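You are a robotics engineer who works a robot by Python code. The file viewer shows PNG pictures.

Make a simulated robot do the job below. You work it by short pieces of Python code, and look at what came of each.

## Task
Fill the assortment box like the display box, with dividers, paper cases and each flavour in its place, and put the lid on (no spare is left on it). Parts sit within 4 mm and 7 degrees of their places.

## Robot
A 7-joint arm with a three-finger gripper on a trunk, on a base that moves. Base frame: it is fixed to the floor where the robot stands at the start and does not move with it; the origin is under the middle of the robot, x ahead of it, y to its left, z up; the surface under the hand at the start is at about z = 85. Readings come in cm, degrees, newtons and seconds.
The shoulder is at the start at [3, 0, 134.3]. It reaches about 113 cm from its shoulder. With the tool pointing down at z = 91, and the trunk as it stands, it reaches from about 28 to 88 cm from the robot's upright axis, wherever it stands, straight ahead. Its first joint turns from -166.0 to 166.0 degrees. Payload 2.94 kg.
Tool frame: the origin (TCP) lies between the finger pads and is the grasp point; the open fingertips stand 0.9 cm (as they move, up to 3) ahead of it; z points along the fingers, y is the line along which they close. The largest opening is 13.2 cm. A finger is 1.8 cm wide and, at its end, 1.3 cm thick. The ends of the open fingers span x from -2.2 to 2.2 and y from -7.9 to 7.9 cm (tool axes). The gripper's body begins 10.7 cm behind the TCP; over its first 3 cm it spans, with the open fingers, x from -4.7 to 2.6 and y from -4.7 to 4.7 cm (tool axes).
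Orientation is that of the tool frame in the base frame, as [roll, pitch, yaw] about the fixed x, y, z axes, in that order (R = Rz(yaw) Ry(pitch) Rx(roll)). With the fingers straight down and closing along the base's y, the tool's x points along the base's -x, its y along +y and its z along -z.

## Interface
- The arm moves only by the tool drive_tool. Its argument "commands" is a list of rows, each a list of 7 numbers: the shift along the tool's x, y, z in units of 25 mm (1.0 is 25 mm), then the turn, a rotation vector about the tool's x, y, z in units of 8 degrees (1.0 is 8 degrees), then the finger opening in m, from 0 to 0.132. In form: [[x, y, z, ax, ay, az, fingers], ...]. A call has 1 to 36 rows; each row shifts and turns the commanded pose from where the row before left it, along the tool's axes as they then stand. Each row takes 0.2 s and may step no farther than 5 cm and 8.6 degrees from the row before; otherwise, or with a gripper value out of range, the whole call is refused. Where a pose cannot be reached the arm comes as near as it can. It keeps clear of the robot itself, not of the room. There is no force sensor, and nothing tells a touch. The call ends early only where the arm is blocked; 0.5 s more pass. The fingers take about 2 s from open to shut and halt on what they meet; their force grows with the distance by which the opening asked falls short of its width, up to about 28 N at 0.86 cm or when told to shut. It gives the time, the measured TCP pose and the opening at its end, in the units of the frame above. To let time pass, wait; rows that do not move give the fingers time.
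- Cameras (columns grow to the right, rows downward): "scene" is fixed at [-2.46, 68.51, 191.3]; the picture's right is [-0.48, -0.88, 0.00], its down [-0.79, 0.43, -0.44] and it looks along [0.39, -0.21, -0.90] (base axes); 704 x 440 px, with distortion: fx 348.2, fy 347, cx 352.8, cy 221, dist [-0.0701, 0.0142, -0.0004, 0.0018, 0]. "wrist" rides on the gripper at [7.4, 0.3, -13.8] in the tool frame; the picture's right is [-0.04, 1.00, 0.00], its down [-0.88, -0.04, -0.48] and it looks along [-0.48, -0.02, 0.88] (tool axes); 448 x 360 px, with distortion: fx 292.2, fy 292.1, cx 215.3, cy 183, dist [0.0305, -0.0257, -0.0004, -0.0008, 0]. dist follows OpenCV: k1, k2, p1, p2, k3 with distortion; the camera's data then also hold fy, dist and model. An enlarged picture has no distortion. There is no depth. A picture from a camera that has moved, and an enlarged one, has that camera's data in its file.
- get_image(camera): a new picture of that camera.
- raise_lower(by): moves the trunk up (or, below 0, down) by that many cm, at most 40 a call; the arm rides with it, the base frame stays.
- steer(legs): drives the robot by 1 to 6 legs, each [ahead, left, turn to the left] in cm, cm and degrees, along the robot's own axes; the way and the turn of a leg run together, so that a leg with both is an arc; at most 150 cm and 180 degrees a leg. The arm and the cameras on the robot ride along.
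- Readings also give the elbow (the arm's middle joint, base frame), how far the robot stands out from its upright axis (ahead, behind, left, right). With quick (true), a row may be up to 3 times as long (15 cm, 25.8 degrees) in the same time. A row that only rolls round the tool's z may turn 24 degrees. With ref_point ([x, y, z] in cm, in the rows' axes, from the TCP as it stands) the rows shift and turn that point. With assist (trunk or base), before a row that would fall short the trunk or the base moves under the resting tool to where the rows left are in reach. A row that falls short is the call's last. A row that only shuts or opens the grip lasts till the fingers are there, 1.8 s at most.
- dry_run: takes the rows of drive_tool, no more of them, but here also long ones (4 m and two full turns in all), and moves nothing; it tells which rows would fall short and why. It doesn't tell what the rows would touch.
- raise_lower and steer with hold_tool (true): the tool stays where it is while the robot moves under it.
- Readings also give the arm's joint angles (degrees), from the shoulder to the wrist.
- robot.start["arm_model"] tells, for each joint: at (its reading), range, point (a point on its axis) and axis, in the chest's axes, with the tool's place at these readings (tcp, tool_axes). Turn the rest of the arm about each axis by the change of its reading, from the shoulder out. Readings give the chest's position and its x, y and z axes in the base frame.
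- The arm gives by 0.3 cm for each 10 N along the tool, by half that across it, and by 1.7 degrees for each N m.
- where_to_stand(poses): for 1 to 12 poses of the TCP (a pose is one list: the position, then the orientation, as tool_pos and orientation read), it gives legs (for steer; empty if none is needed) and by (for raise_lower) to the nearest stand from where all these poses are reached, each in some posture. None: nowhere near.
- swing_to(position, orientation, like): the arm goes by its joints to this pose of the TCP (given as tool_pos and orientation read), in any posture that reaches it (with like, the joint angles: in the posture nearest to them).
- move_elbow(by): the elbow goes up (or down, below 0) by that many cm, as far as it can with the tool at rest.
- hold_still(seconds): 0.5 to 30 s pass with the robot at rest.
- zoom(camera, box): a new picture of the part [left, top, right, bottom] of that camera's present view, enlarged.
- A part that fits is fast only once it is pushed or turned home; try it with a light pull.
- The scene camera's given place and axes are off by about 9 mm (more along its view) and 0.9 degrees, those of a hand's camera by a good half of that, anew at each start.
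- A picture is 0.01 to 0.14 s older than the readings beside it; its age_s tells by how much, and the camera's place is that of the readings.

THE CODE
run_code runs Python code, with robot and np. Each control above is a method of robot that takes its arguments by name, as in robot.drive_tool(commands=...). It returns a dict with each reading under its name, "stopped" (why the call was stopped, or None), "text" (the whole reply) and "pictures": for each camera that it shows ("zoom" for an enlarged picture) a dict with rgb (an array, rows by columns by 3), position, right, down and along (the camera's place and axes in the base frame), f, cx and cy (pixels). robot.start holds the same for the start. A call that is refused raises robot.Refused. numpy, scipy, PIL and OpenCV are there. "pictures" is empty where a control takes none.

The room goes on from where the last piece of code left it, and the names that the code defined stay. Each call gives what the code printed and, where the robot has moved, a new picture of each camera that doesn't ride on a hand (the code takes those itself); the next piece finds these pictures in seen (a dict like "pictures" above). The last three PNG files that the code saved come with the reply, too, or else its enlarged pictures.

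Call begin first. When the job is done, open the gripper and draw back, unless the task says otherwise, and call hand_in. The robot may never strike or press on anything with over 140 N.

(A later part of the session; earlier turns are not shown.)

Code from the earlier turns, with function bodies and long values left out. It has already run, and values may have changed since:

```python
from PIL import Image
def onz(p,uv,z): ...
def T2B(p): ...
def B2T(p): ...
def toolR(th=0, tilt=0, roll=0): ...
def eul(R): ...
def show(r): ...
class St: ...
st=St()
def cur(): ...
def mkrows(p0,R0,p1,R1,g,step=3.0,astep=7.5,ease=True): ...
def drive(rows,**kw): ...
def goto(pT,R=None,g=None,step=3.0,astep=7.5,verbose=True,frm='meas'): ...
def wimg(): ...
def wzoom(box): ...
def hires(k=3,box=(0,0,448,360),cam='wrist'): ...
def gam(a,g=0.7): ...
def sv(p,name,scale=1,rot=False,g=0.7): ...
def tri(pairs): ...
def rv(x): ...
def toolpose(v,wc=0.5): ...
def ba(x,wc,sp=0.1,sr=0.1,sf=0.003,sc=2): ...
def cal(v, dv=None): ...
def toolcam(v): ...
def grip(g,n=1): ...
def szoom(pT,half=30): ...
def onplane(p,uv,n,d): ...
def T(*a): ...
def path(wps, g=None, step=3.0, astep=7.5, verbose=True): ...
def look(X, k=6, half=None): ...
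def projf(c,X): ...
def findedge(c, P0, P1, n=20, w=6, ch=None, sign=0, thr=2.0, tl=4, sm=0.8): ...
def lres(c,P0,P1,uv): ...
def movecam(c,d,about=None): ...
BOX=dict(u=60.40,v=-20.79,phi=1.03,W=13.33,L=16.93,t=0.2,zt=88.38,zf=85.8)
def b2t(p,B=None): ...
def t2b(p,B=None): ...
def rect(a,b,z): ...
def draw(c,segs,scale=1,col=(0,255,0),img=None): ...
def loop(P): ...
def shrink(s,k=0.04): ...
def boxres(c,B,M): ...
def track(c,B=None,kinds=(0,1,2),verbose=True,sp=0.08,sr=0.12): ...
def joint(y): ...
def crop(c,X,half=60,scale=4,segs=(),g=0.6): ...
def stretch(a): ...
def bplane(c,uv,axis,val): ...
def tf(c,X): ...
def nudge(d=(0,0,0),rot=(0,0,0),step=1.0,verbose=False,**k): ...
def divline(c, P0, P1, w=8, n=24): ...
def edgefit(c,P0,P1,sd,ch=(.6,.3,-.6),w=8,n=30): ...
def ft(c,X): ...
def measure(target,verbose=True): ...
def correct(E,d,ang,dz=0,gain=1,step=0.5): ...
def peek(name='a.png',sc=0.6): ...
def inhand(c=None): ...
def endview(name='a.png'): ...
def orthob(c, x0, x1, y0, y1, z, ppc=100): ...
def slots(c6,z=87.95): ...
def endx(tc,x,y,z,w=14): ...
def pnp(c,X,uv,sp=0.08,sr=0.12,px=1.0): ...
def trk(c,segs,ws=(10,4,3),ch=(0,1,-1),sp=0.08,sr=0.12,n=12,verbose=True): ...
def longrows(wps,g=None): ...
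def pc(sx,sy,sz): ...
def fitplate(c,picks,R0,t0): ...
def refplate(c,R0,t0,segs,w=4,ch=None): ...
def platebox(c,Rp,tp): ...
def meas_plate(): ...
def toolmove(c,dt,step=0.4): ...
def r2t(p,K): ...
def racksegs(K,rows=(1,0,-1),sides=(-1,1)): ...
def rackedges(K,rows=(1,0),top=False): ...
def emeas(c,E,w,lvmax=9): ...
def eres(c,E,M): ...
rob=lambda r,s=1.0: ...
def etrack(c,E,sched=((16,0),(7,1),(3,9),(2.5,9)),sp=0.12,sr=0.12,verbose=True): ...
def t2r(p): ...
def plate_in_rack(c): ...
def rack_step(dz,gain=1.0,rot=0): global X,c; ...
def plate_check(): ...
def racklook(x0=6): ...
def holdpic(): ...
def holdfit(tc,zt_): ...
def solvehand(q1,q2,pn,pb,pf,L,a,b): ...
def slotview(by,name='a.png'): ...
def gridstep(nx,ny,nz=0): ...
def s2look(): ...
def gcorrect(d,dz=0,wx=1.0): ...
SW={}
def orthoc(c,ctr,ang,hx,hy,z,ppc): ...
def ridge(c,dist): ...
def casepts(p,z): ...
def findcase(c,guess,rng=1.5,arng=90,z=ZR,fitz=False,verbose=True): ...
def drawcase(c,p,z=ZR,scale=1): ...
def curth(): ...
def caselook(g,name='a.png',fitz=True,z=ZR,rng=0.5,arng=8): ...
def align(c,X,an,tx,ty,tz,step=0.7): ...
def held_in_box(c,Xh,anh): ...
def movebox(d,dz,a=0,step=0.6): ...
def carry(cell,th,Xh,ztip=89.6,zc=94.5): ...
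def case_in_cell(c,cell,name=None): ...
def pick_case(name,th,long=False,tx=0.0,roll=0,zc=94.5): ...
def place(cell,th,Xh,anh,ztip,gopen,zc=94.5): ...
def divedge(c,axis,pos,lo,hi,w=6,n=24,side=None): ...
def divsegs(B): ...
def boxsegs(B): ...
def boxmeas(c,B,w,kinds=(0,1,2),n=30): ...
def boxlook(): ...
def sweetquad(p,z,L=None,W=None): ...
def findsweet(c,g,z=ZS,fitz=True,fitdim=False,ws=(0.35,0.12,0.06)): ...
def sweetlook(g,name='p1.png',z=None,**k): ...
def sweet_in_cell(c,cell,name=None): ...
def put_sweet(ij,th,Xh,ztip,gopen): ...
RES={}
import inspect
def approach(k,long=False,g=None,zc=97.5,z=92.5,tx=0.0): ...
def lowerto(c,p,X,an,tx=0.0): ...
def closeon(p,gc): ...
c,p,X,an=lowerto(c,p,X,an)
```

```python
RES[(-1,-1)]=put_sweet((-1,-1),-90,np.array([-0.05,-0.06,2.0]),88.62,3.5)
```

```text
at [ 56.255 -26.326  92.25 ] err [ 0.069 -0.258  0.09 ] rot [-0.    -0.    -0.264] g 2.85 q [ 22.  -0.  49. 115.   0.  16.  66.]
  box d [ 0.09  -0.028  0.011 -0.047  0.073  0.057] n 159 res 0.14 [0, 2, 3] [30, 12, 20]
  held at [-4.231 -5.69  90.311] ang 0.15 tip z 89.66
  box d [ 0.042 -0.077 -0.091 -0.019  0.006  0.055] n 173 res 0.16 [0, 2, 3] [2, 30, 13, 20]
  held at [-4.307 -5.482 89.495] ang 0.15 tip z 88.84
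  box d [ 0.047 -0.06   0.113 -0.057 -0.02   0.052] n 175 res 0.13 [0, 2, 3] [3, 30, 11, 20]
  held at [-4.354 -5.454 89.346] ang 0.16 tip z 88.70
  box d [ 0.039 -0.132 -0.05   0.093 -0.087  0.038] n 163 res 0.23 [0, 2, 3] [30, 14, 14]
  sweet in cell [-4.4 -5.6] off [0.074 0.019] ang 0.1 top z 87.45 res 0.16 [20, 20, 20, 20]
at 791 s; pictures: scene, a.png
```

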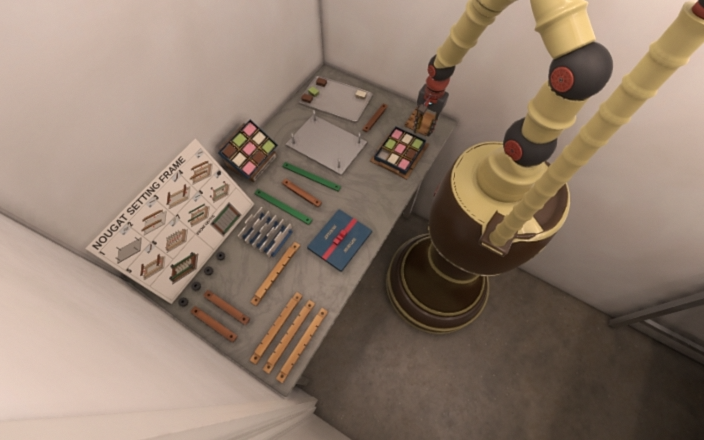

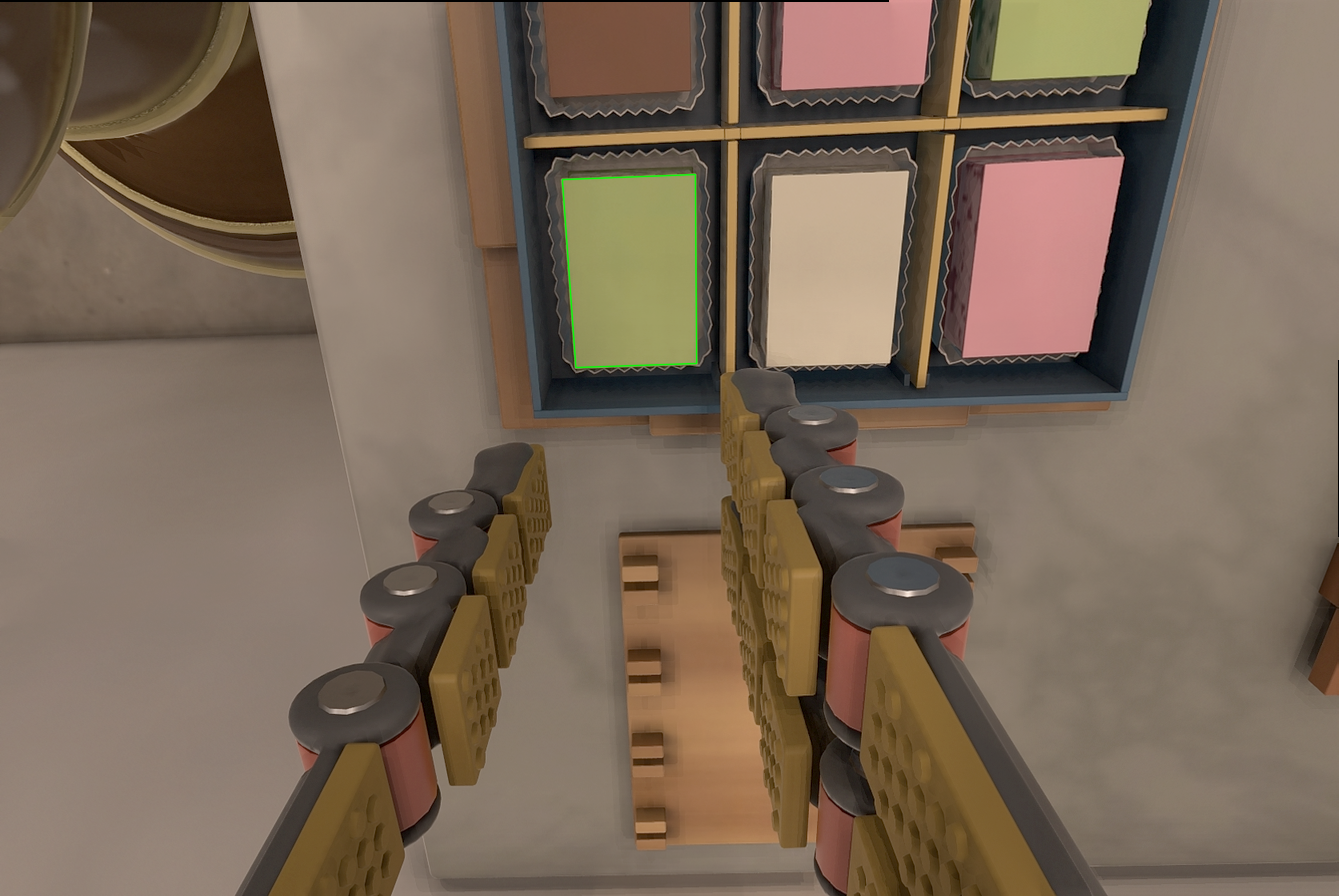

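```python
p0=B2T(st.p)
for k,th in (('b3',SW['b3'][2]-90),('b2',SW['b2'][2])):
    u,v,a=SW[k]
    r=robot.dry_run(commands=longrows([([p0[0],p0[1],97.5],st.R),([u,v,97.5],toolR(th)),([u,v,89.3],toolR(th))]))
    print(k,r['text'][:600])
```

```text
b3 every row is in reach
b2 every row is in reach
at 791 s; pictures: scene
```

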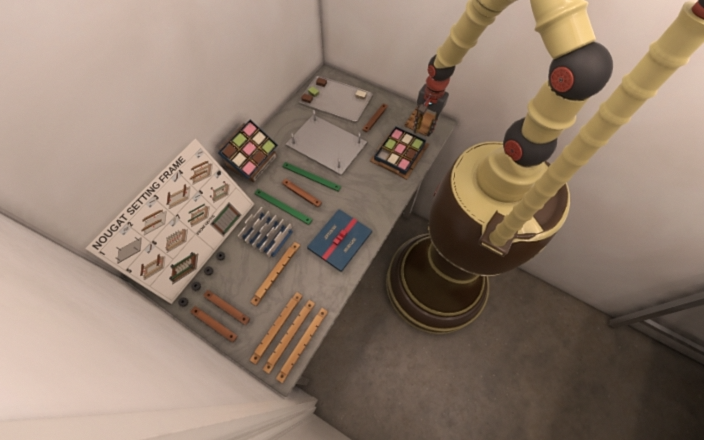

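```python
u,v,a=SW['b3']; p0=B2T(st.p)
path([([p0[0],p0[1],97.5],None),([102,v-1,97.5],toolR(a-90))],g=4.8,step=2.5)
cW=cal(hires(2,(0,0,448,360)))
segs=[(np.array([x,-40,85.37]),np.array([x,-10,85.37])) for x in (112,114,116)]
Image.fromarray(draw(cW,segs)).save('a.png')
```

```text
at [102.    -24.855  97.5  ] err [ 0.116 -0.235  0.19 ] rot [-0.145  0.281 -0.161] g 4.81 q [ 9. 53. 17. 48. -0. 62. 73.]
at 796 s; pictures: scene, a.png
```

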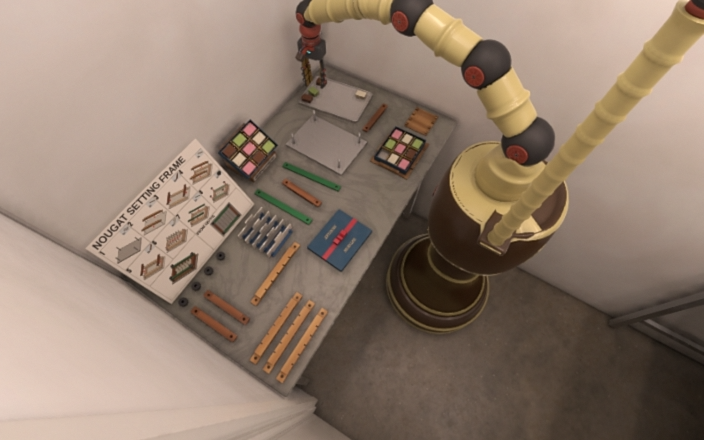

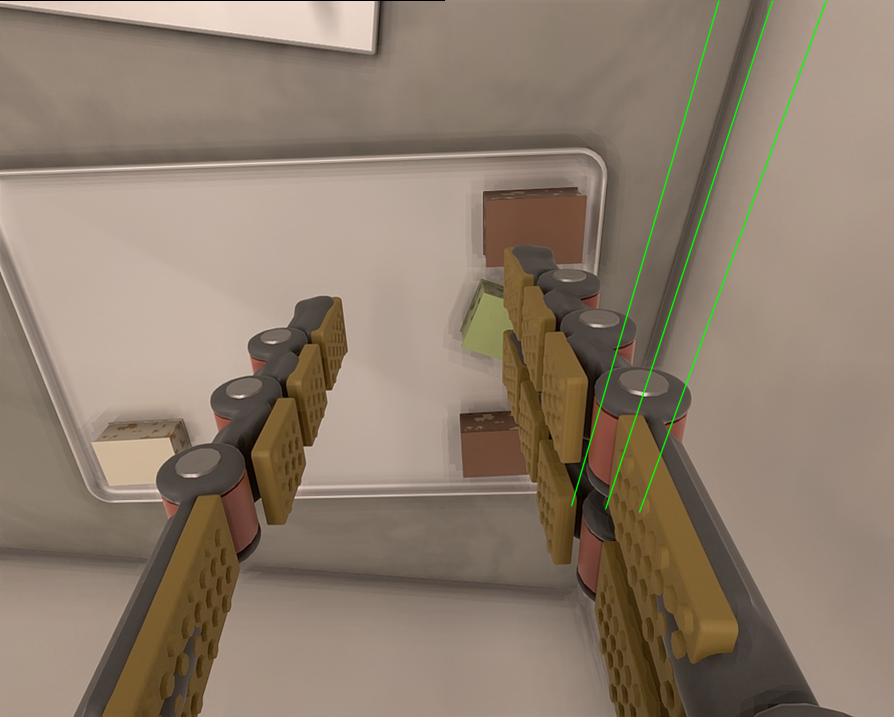

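```python
c,p,X,an=approach('b3',long=True,tx=0.0)
cW2=cal(hires(2,(0,0,448,360))); sv(cW2['rgb'],'a.png',1); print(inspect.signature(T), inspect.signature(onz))
```

```text
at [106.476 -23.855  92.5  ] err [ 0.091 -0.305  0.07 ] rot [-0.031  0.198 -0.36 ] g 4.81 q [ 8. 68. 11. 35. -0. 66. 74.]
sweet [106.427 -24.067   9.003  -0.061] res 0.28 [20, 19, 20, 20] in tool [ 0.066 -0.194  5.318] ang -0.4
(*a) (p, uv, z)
at 798 s; pictures: scene, p1.png, a.png
```

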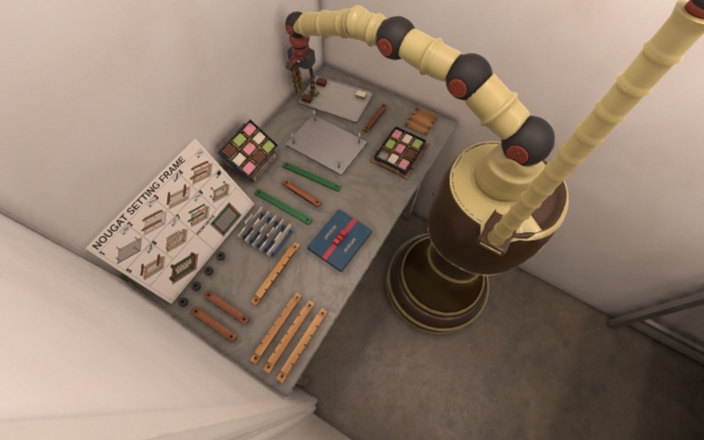

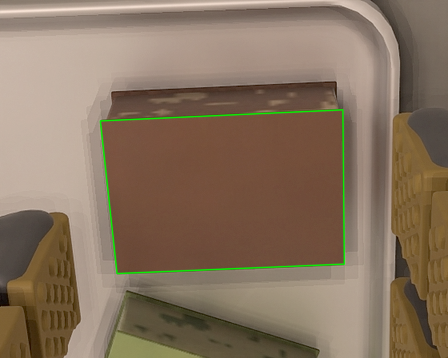

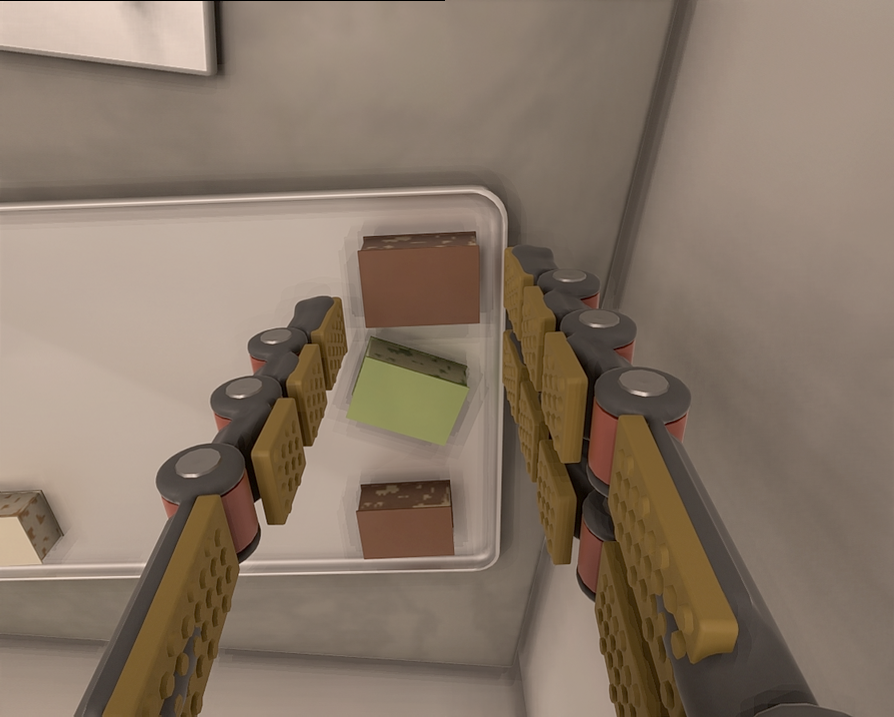

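```python
print(T((cW,(600,155)),(cW2,(499,194))))
for z in (85.4,85.8,86.2,86.6):
    a=onz(cW,np.array([[606,175],[603,250]]),z); b=onz(cW2,np.array([[507,220],[503,320]]),z)
    n=rv([0,0,9])[:2,0]
    print(z,a[:,:2]@n,b[:,:2]@n)
Image.fromarray(np.hstack([gam(cW['rgb'],0.7)[130:330,520:680],gam(cW2['rgb'],0.7)[170:370,420:580]])).resize((1280,800),Image.LANCZOS).save('a.png')
```

```text
(array([108.792, -20.919,  85.86 ]), array([0.01, 0.01]))
85.4 [104.632 104.805] [104.516 104.413]
85.8 [104.522 104.693] [104.471 104.37 ]
86.2 [104.413 104.582] [104.425 104.326]
86.6 [104.304 104.47 ] [104.38  104.283]
at 798 s; pictures: a.png
```

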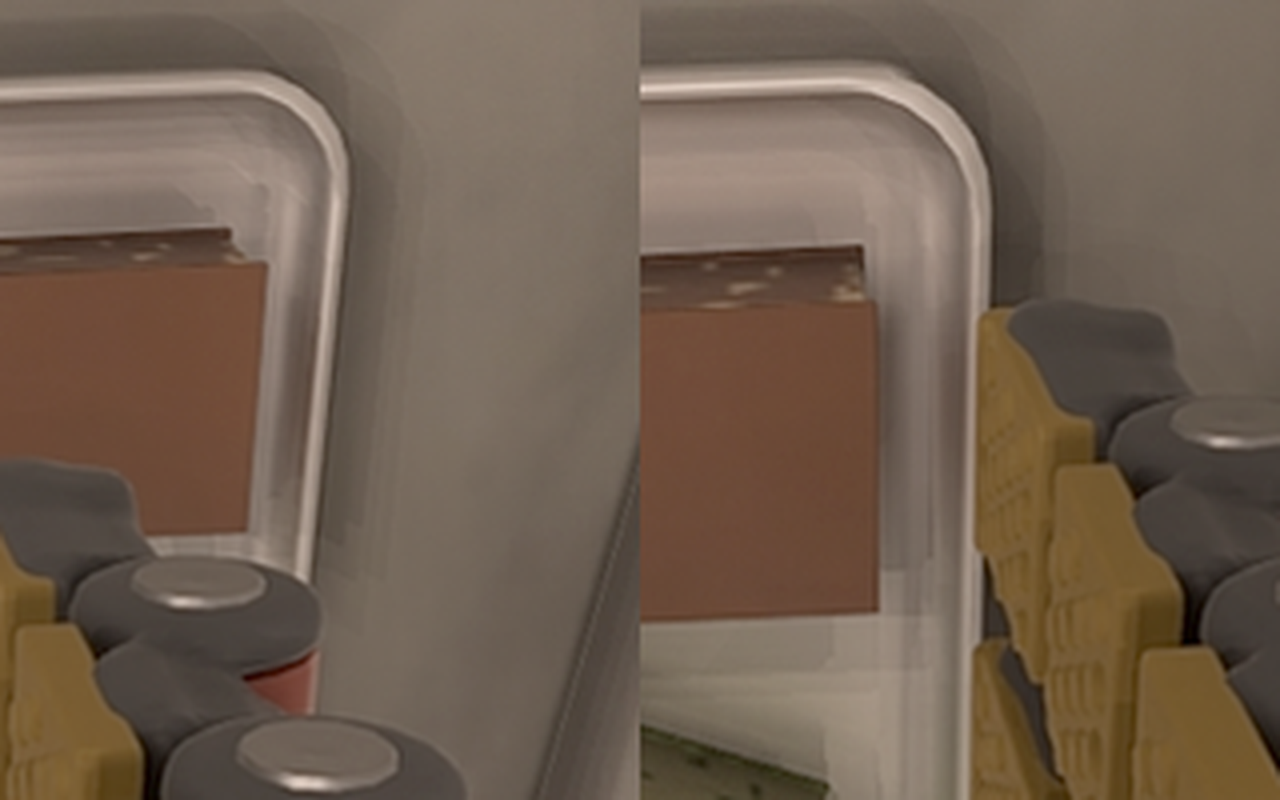

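```python
n=rv([0,0,9])[:2,0]
A=onz(cW,np.array([[586.5,196],[582,262.5]]),87.3); B_=onz(cW2,np.array([[478.75,245.5],[479.5,322.5]]),87.3)
print(A,B_)
for z in (85.4,85.8,86.2,86.6,87):
    a=onz(cW,np.array([[606.3,180],[599.5,255]]),z); b=onz(cW2,np.array([[507.3,225],[506.8,245]]),z)
    print(z,a[:,:2]@n-(A[:,:2]@n).mean(),b[:,:2]@n-(B_[:,:2]@n).mean(), a[:,1],b[:,1])
# far rim seen from the side: outer wall of near rims
sv(szoom([85,-24,86],12),'a.png',1)
```

```text
[[108.235 -22.36   87.3  ]
 [108.699 -25.112  87.3  ]] [[108.207 -22.363  87.3  ]
 [108.645 -25.124  87.3  ]]
85.4 [1.245 1.249] [1.152 1.144] [-21.952 -25.241] [-22.052 -22.779]
85.8 [1.136 1.139] [1.107 1.099] [-21.89  -25.128] [-21.953 -22.666]
86.2 [1.026 1.029] [1.061 1.053] [-21.828 -25.015] [-21.854 -22.554]
86.6 [0.916 0.92 ] [1.016 1.008] [-21.766 -24.903] [-21.755 -22.441]
87 [0.806 0.81 ] [0.97  0.963] [-21.704 -24.79 ] [-21.657 -22.328]
at 798 s; pictures: a.png
```

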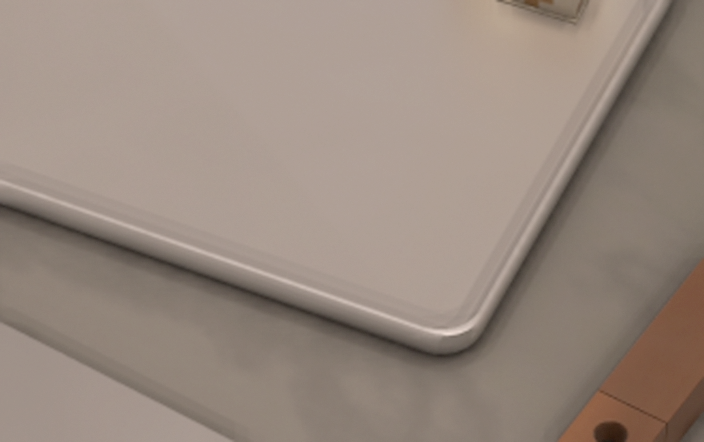

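```python
c,p,X,an=lowerto(c,p,X,an); Image.open('p1.png').save('a.png')
assert abs(X[1]+0.05)<0.2 and abs(an)<1.5 and 1.85<X[2]<2.2
if X[2]>2.08 and B2T(cur()[0])[2]<=89.44: gridstep(0,0,-1)
X1,X2=closeon(p,3.72)
```

```text
sweet [106.411 -23.979   8.94   -0.073] res 0.24 [20, 18, 20, 20] in tool [0.086 0.018 3.28 ] ang -0.4
   err [ 0.069 -0.275  0.207]
sweet [106.385 -23.986   9.112  -0.037] res 0.55 [20, 19, 20, 20] in tool [-0.023 -0.098  2.068] ang -0.5
   err [ 0.162 -0.276  0.228] TCP [106.532 -24.001  89.38 ]
sweet [106.388 -23.983   9.057  -0.022] res 0.42 [20, 20, 20, 20] in tool [-0.017 -0.099  2.058] ang -0.5
4.06
4.06
sweet [106.508 -23.808   8.619   0.131] res 0.44 [12, 18, 20, 20] in tool [ 0.138 -0.108  1.79 ] ang -0.0
at 806 s; pictures: scene, a.png, p1.png
```

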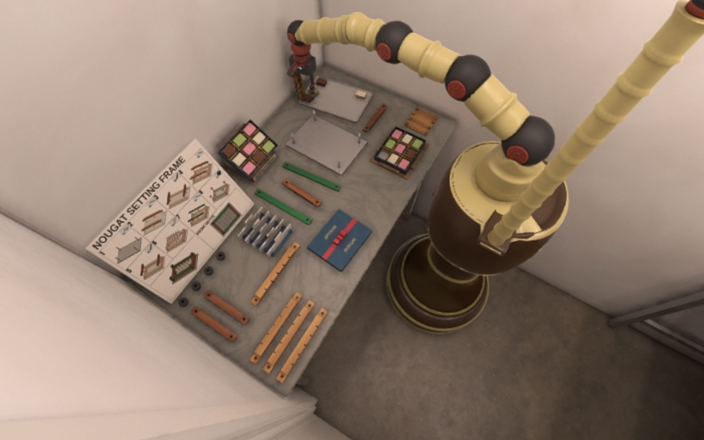

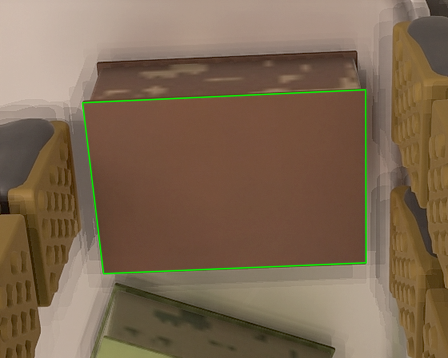

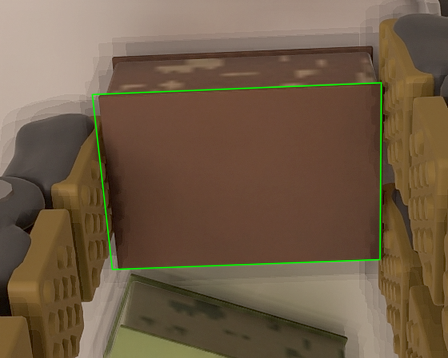

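```python
RES[(1,1)]=put_sweet((1,1),0,np.array([0.04,-0.06,2.0]),88.62,4.7)
```

```text
at [ 64.796 -15.057  92.25 ] err [ 0.087 -0.083  0.19 ] rot [-0.298 -0.106 -0.259] g 4.06 q [  3.   5.  46. 108.  -1.  21.  -3.]
  box d [ 0.017  0.017  0.001 -0.046 -0.031 -0.034] n 173 res 0.08 [1, 2] [21, 25, 25, 30]
  held at [ 4.486  5.522 90.372] ang -0.00 tip z 89.72
  box d [-0.016  0.002 -0.031 -0.073 -0.009 -0.097] n 171 res 0.09 [1, 2] [20, 25, 24, 29]
  held at [ 4.499  5.579 89.614] ang -0.00 tip z 88.96
  box d [-0.03   0.031  0.002 -0.108  0.006 -0.056] n 174 res 0.09 [1, 2] [19, 25, 24, 27]
  held at [ 4.393  5.668 89.255] ang -0.00 tip z 88.60
  box d [-0.041 -0.019 -0.069 -0.113  0.11  -0.026] n 154 res 0.20 [1, 2] [17, 17, 28]
  sweet in cell [4.4 5.6] off [-0.1    0.006] ang 1.4 top z 87.57 res 0.17 [20, 20, 20, 20]
at 819 s; pictures: scene, a.png
```

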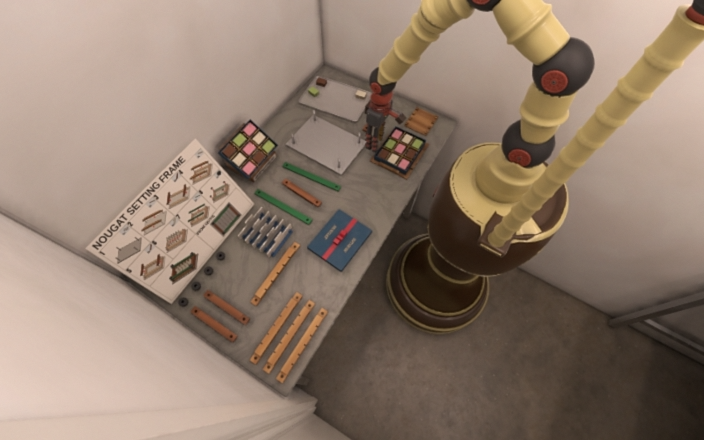

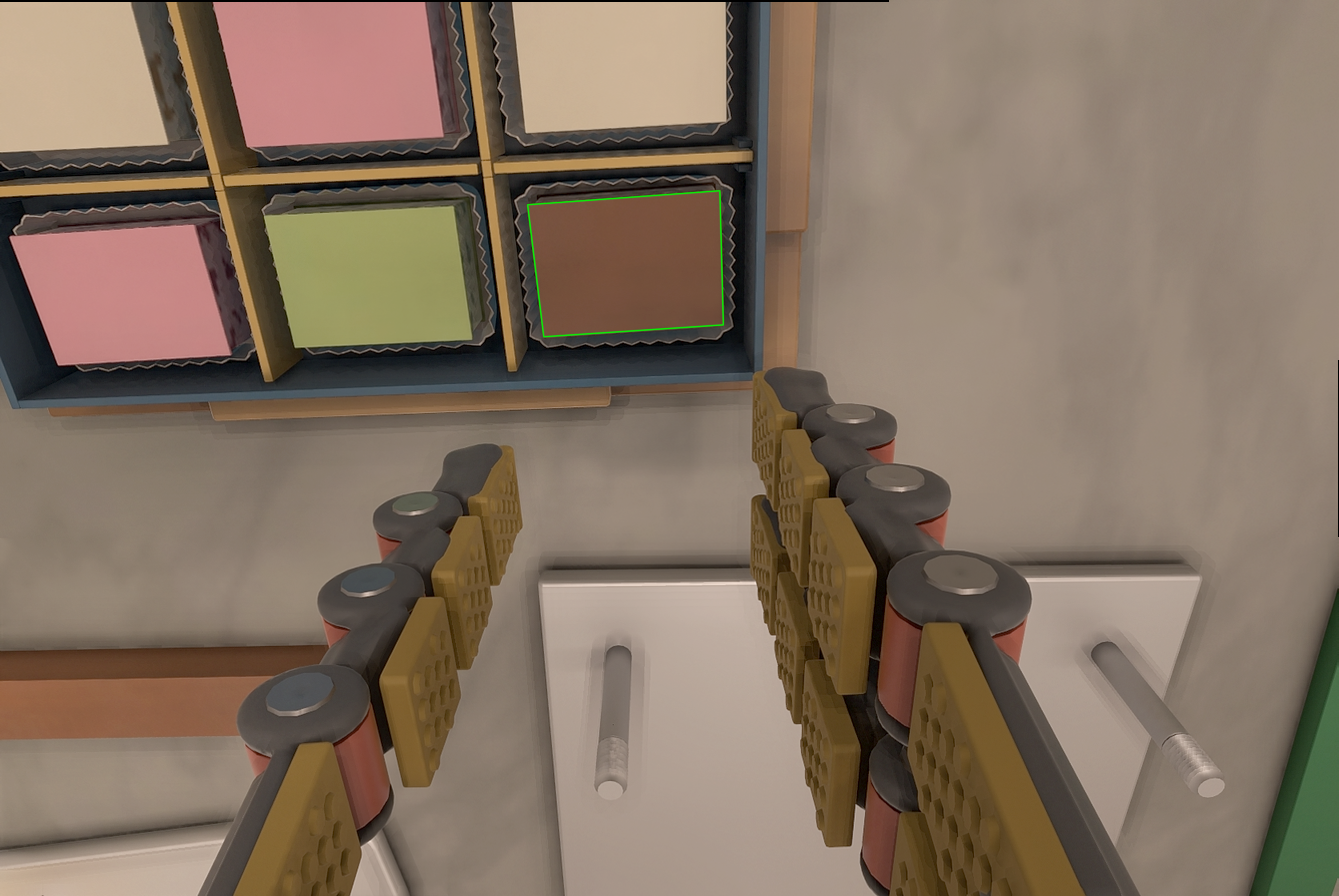

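```python
p0=B2T(st.p)
path([([p0[0],p0[1],97],None),([BOX['u']+6.5,BOX['v'],97.5],toolR(BOX['phi']))],g=13.0,step=2.5); robot.hold_still(seconds=1)
cF=track(cal(hires(3,(0,0,448,300))),sp=0.15)
for i in (-1,0,1):
    for j in (-1,0,1): sweet_in_cell(cF,np.array([4.4*i,5.6*j]))
sv(cF['rgb'],'a.png',1,rot=True)
zd=robot.zoom(camera='scene',box=[200,112,300,188])['pictures']['zoom']; sv(zd,'b.png',1.3)
zb=robot.zoom(camera='scene',box=[350,112,450,188])['pictures']['zoom']; sv(zb,'c.png',1.3)
```

```text
at [ 66.953 -20.793  97.5  ] err [ 0.176 -0.216  0.18 ] rot [ 0.102 -0.098  0.142] g 12.99 q [ 10.   3.  42. 106.   0.  29. -12.]
track d [-0.107  0.018 -0.05   0.139  0.005 -0.01 ] n 212 med|r| 0.20 sides [1, 2, 3, 7]
Traceback (most recent call last):
  File "code114", line 4, in sweet_in_cell
    g=b2t([cell[0],cell[1],0]); p,r_,n=findsweet(c,[g[0],g[1],91],ZT,fitz=True)
                                       ~~~~~~~~~^^^^^^^^^^^^^^^^^^^^^^^^^^^^^^^
  File "code111", line 23, in findsweet
    p=least_squares(lambda p:np.r_[rob(res(p),max(1,w*ppc/5)),p[3]/(0.3 if fitz else 1e-3),(p[4:]-[SL_,SW_])/(0.3 if fitdim else 1e-3)],p,x_scale=0.05).x
      ~~~~~~~~~~~~~^^^^^^^^^^^^^^^^^^^^^^^^^^^^^^^^^^^^^^^^^^^^^^^^^^^^^^^^^^^^^^^^^^^^^^^^^^^^^^^^^^^^^^^^^^^^^^^^^^^^^^^^^^^^^^^^^^^^^^^^^^^^^^^^^^^^
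  File "code111", line 23, in <lambda>
    p=least_squares(lambda p:np.r_[rob(res(p),max(1,w*ppc/5)),p[3]/(0.3 if fitz else 1e-3),(p[4:]-[SL_,SW_])/(0.3 if fitdim else 1e-3)],p,x_scale=0.05).x
                                       ~~~^^^
  File "code111", line 22, in res
    Q=loop(sweetquad(p,z+p[3],p[4],p[5])); return np.concatenate([lres(c,*Q[j],M[j]) for j in range(4) if len(M[j])])
                                                  ~~~~~~~~~~~~~~^^^^^^^^^^^^^^^^^^^^^^^^^^^^^^^^^^^^^^^^^^^^^^^^^^^^^
ValueError: need at least one array to concatenate
at 822 s; pictures: scene, 3129_zoom.png, 3130_zoom.png, 3131_zoom.png
```

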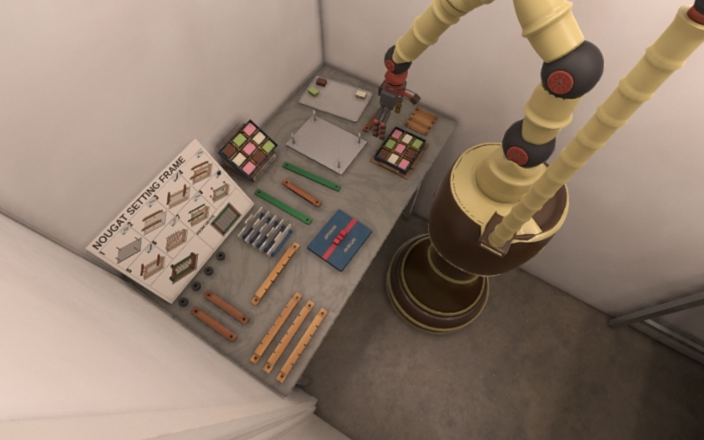

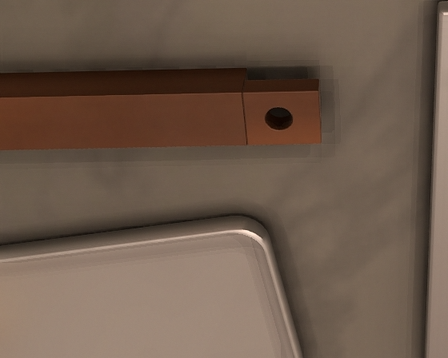

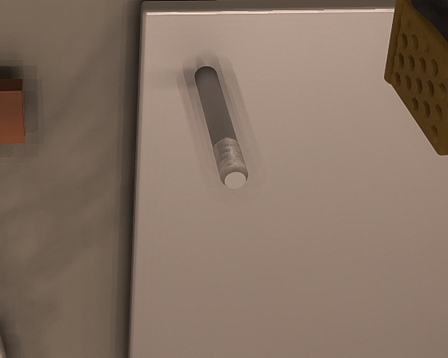

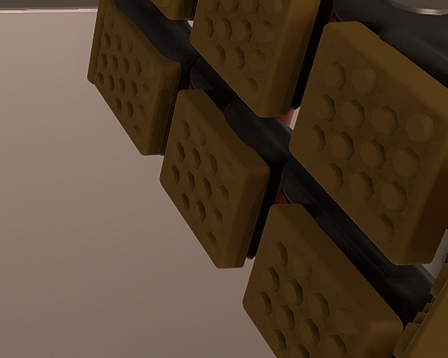

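```python
path([([BOX['u']-1.5,BOX['v'],96],toolR(BOX['phi']))],step=2.0); robot.hold_still(seconds=1)
cF=track(cal(hires(3,(0,0,448,300))),sp=0.15)
sv(cF['rgb'],'a.png',1,rot=True)
for i in (-1,0,1):
    for j in (-1,0,1):
        try: sweet_in_cell(cF,np.array([4.4*i,5.6*j]))
        except Exception as e: print(i,j,e)
zd=robot.zoom(camera='scene',box=[200,112,300,188])['pictures']['zoom']; sv(zd,'b.png',1.3)
zb=robot.zoom(camera='scene',box=[350,112,450,188])['pictures']['zoom']; sv(zb,'c.png',1.3)
```

```text
at [ 58.953 -20.793  96.   ] err [ 0.052 -0.168 -0.03 ] rot [ 0.102 -0.098  0.042] g 12.99 q [ 13.  -4.  45. 116.   0.  22. -14.]
track d [ 0.037 -0.015  0.062  0.014 -0.085  0.009] n 330 med|r| 0.15 sides [0, 1, 2, 3, 5, 7]
  sweet in cell [-4.4 -5.6] off [ 0.161 -0.043] ang 0.0 top z 87.36 res 0.07 [20, 20, 20, 20]
  sweet in cell [-4.4  0. ] off [0.016 0.023] ang 0.5 top z 87.54 res 0.12 [20, 20, 20, 20]
  sweet in cell [-4.4  5.6] off [0.133 0.259] ang -0.5 top z 87.37 res 0.08 [20, 20, 20, 20]
  sweet in cell [ 0.  -5.6] off [ 0.249 -0.144] ang -0.1 top z 87.35 res 0.11 [20, 20, 20, 20]
  sweet in cell [0. 0.] off [ 0.399 -0.01 ] ang 0.1 top z 87.29 res 0.18 [20, 20, 20, 20]
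  sweet in cell [0.  5.6] off [0.319 0.187] ang 0.4 top z 87.45 res 0.15 [20, 20, 20, 20]
  sweet in cell [ 4.4 -5.6] off [ 0.431 -0.087] ang 0.9 top z 87.19 res 0.11 [20, 20, 20, 20]
  sweet in cell [4.4 0. ] off [0.218 0.012] ang 0.2 top z 87.30 res 0.10 [20, 20, 20, 20]
  sweet in cell [4.4 5.6] off [0.082 0.106] ang 1.4 top z 87.48 res 0.05 [20, 20, 20, 20]
at 825 s; pictures: scene, a.png, b.png, c.png
```

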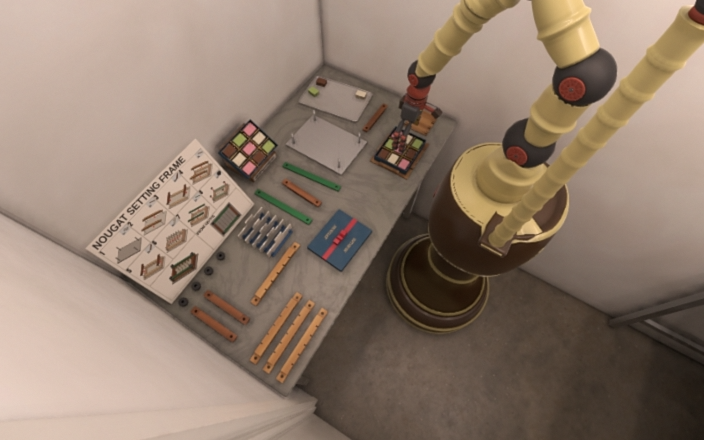

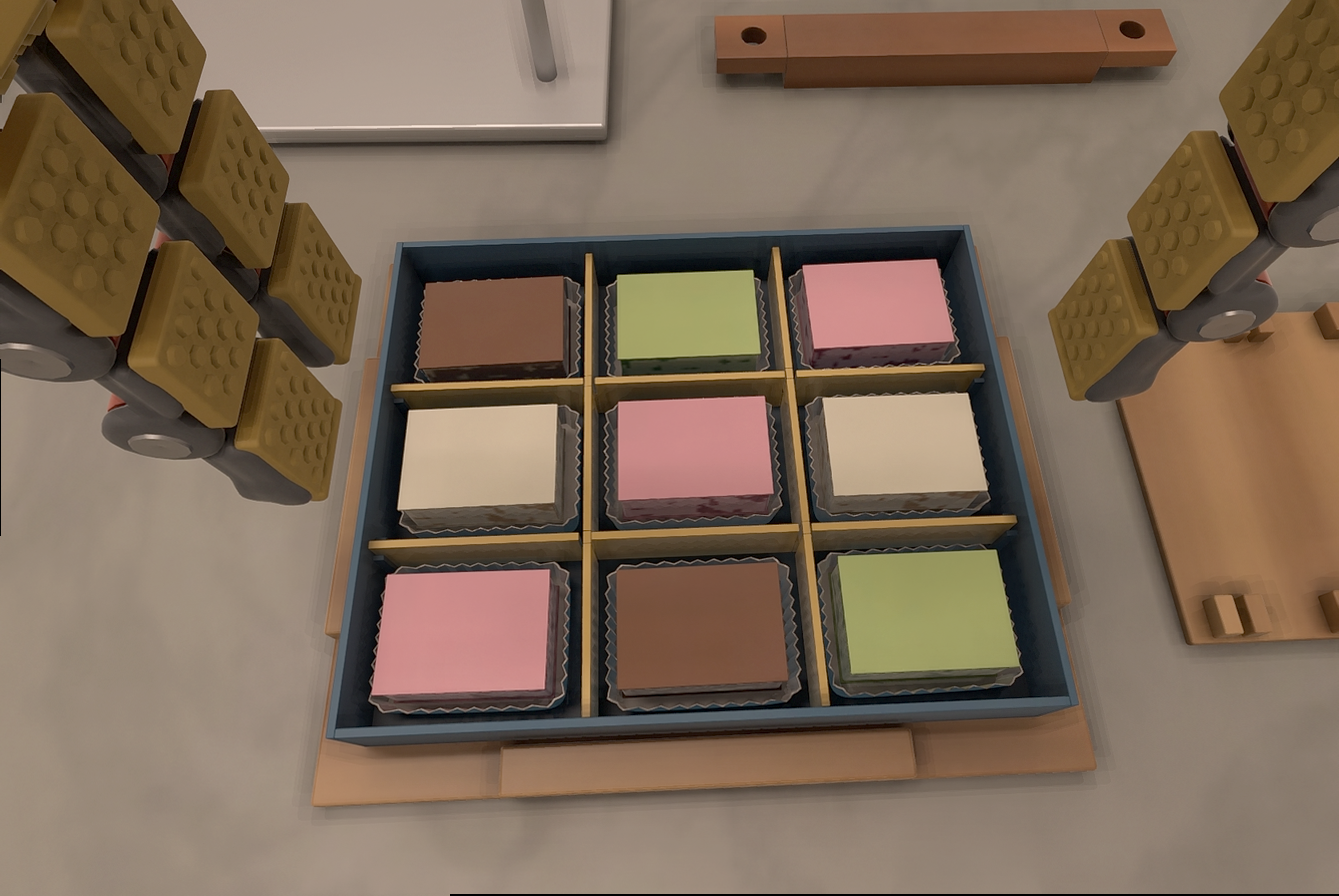

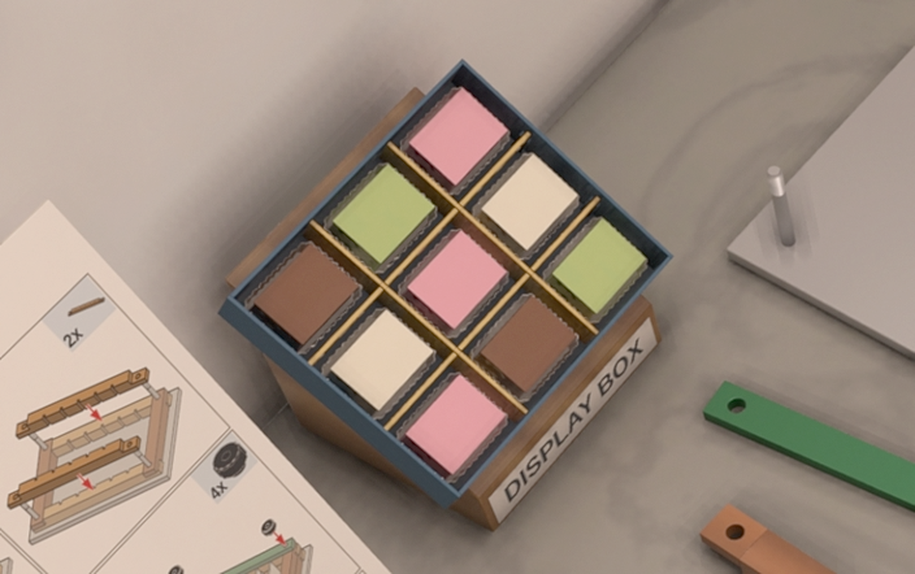

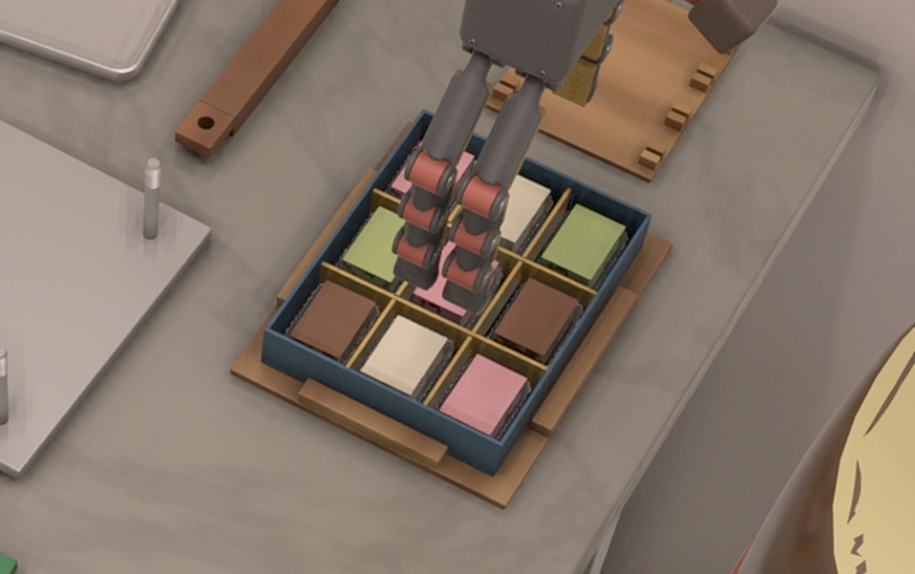

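```python
for z in (87.6,87.75,87.9):
    out=[]
    for i in (-1,0,1):
        for j in (-1,0,1):
            cell=np.array([4.4*i,5.6*j]); g=b2t([cell[0],cell[1],0]); p,r_,n=findsweet(cF,[g[0],g[1],91],z,fitz=False,fitdim=True)
            P=t2b([p[0],p[1],0])[:2]; out.append(np.r_[P-cell,P-RES[(i,j)][0],p[4:6]])
    out=np.array(out); print(z,'rms vs close views %.3f'%np.sqrt((out[:,2:4]**2).mean()),'mean diff',out[:,2:4].mean(0),'dims',out[:,4:].mean(0)); 
    if z==87.75: print(out.round(2))
sv(cF['rgb'],'a.png',0.3,rot=True)
```

```text
87.6 rms vs close views 0.085 mean diff [0.087 0.043] dims [4.018 2.778]
87.75 rms vs close views 0.048 mean diff [0.028 0.045] dims [3.991 2.759]
[[ 0.09  0.06  0.01  0.04  3.99  2.76]
 [-0.02  0.03 -0.04  0.01  4.02  2.79]
 [ 0.06  0.17  0.02  0.09  3.99  2.76]
 [ 0.09 -0.04  0.05  0.03  3.99  2.76]
 [ 0.21 -0.    0.05  0.05  3.98  2.74]
 [ 0.2   0.11  0.06  0.09  4.    2.78]
 [ 0.1   0.06  0.07  0.05  3.96  2.73]
 [-0.05  0.02  0.01  0.    3.98  2.74]
 [-0.08  0.04  0.02  0.04  4.01  2.78]]
87.9 rms vs close views 0.050 mean diff [-0.031  0.047] dims [3.964 2.741]
at 825 s; pictures: a.png
```

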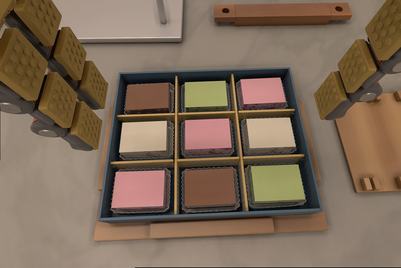

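```python
p0=B2T(st.p)
path([([p0[0],p0[1],99],None),([60,23,99],toolR(-4))],step=3); robot.hold_still(seconds=1)
cL1=cal(hires(3,(0,0,448,300))); sv(cL1['rgb'],'a.png',1)
path([([60,21,100],toolR(-94))],step=3); robot.hold_still(seconds=1)
cL2=cal(hires(3,(0,0,448,300))); sv(cL2['rgb'],'b.png',1)
```

```text
at [60. 23. 99.] err [ 0.223 -0.231  0.14 ] rot [-0.306 -0.078 -0.3  ] g 12.99 q [-45.  10.  37.  97.  -0.  36.  49.]
at [ 60.  21. 100.] err [ 0.159 -0.122  0.13 ] rot [-0.306 -0.078 -0.2  ] g 12.99 q [-43.   8.  38.  99.  -0.  36. 137.]
at 834 s; pictures: scene, a.png, b.png
```

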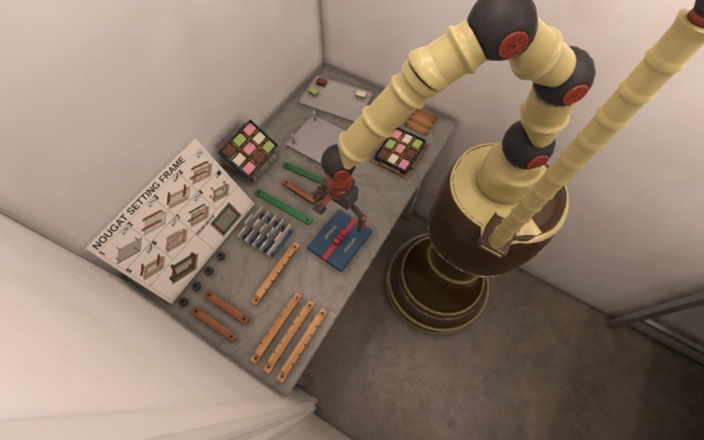

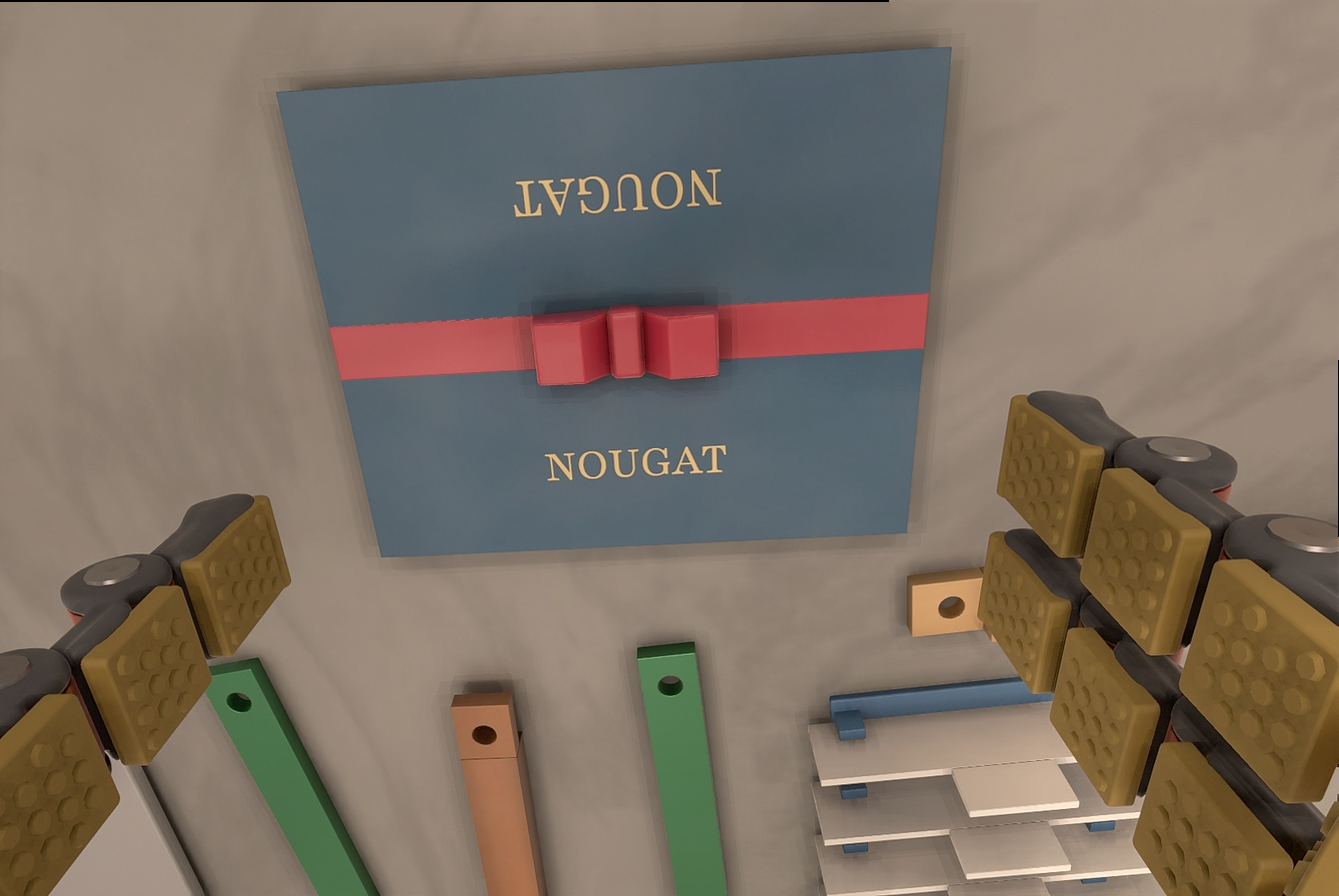

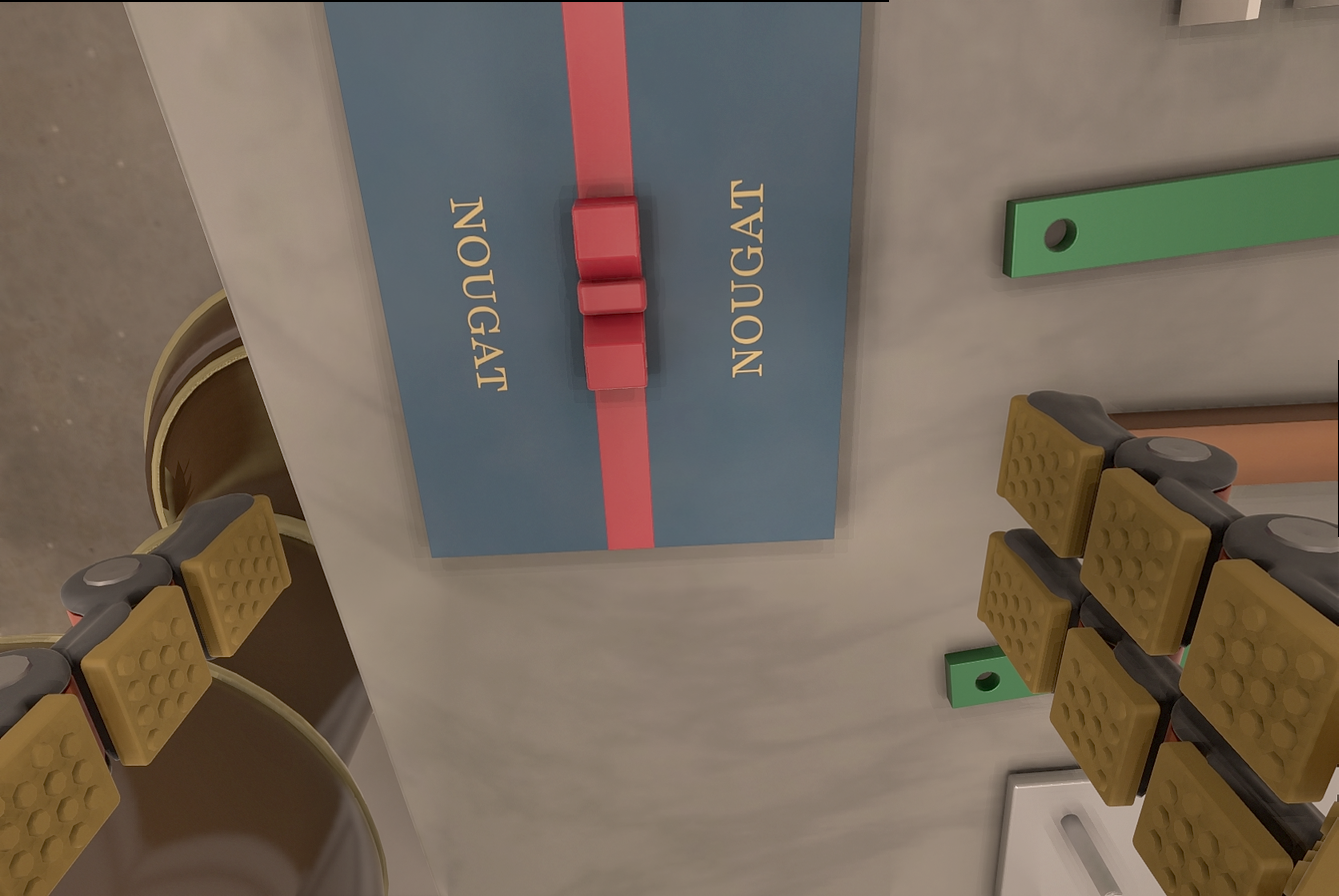

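```python
path([([60.5,29,97],toolR(-94))],step=3); robot.hold_still(seconds=1)
cL3=cal(hires(3,(0,0,448,300))); sv(cL3['rgb'],'a.png',1)
zl=robot.zoom(camera='scene',box=[296,205,386,275])['pictures']['zoom']; sv(zl,'c.png',1.5)
```

```text
at [60.5 29.  97. ] err [ 0.309 -0.115 -0.02 ] rot [-0.2    0.014 -0.1  ] g 12.99 q [-48.  18.  36.  89.  -0.  37. 143.]
at 836 s; pictures: scene, a.png, c.png
```

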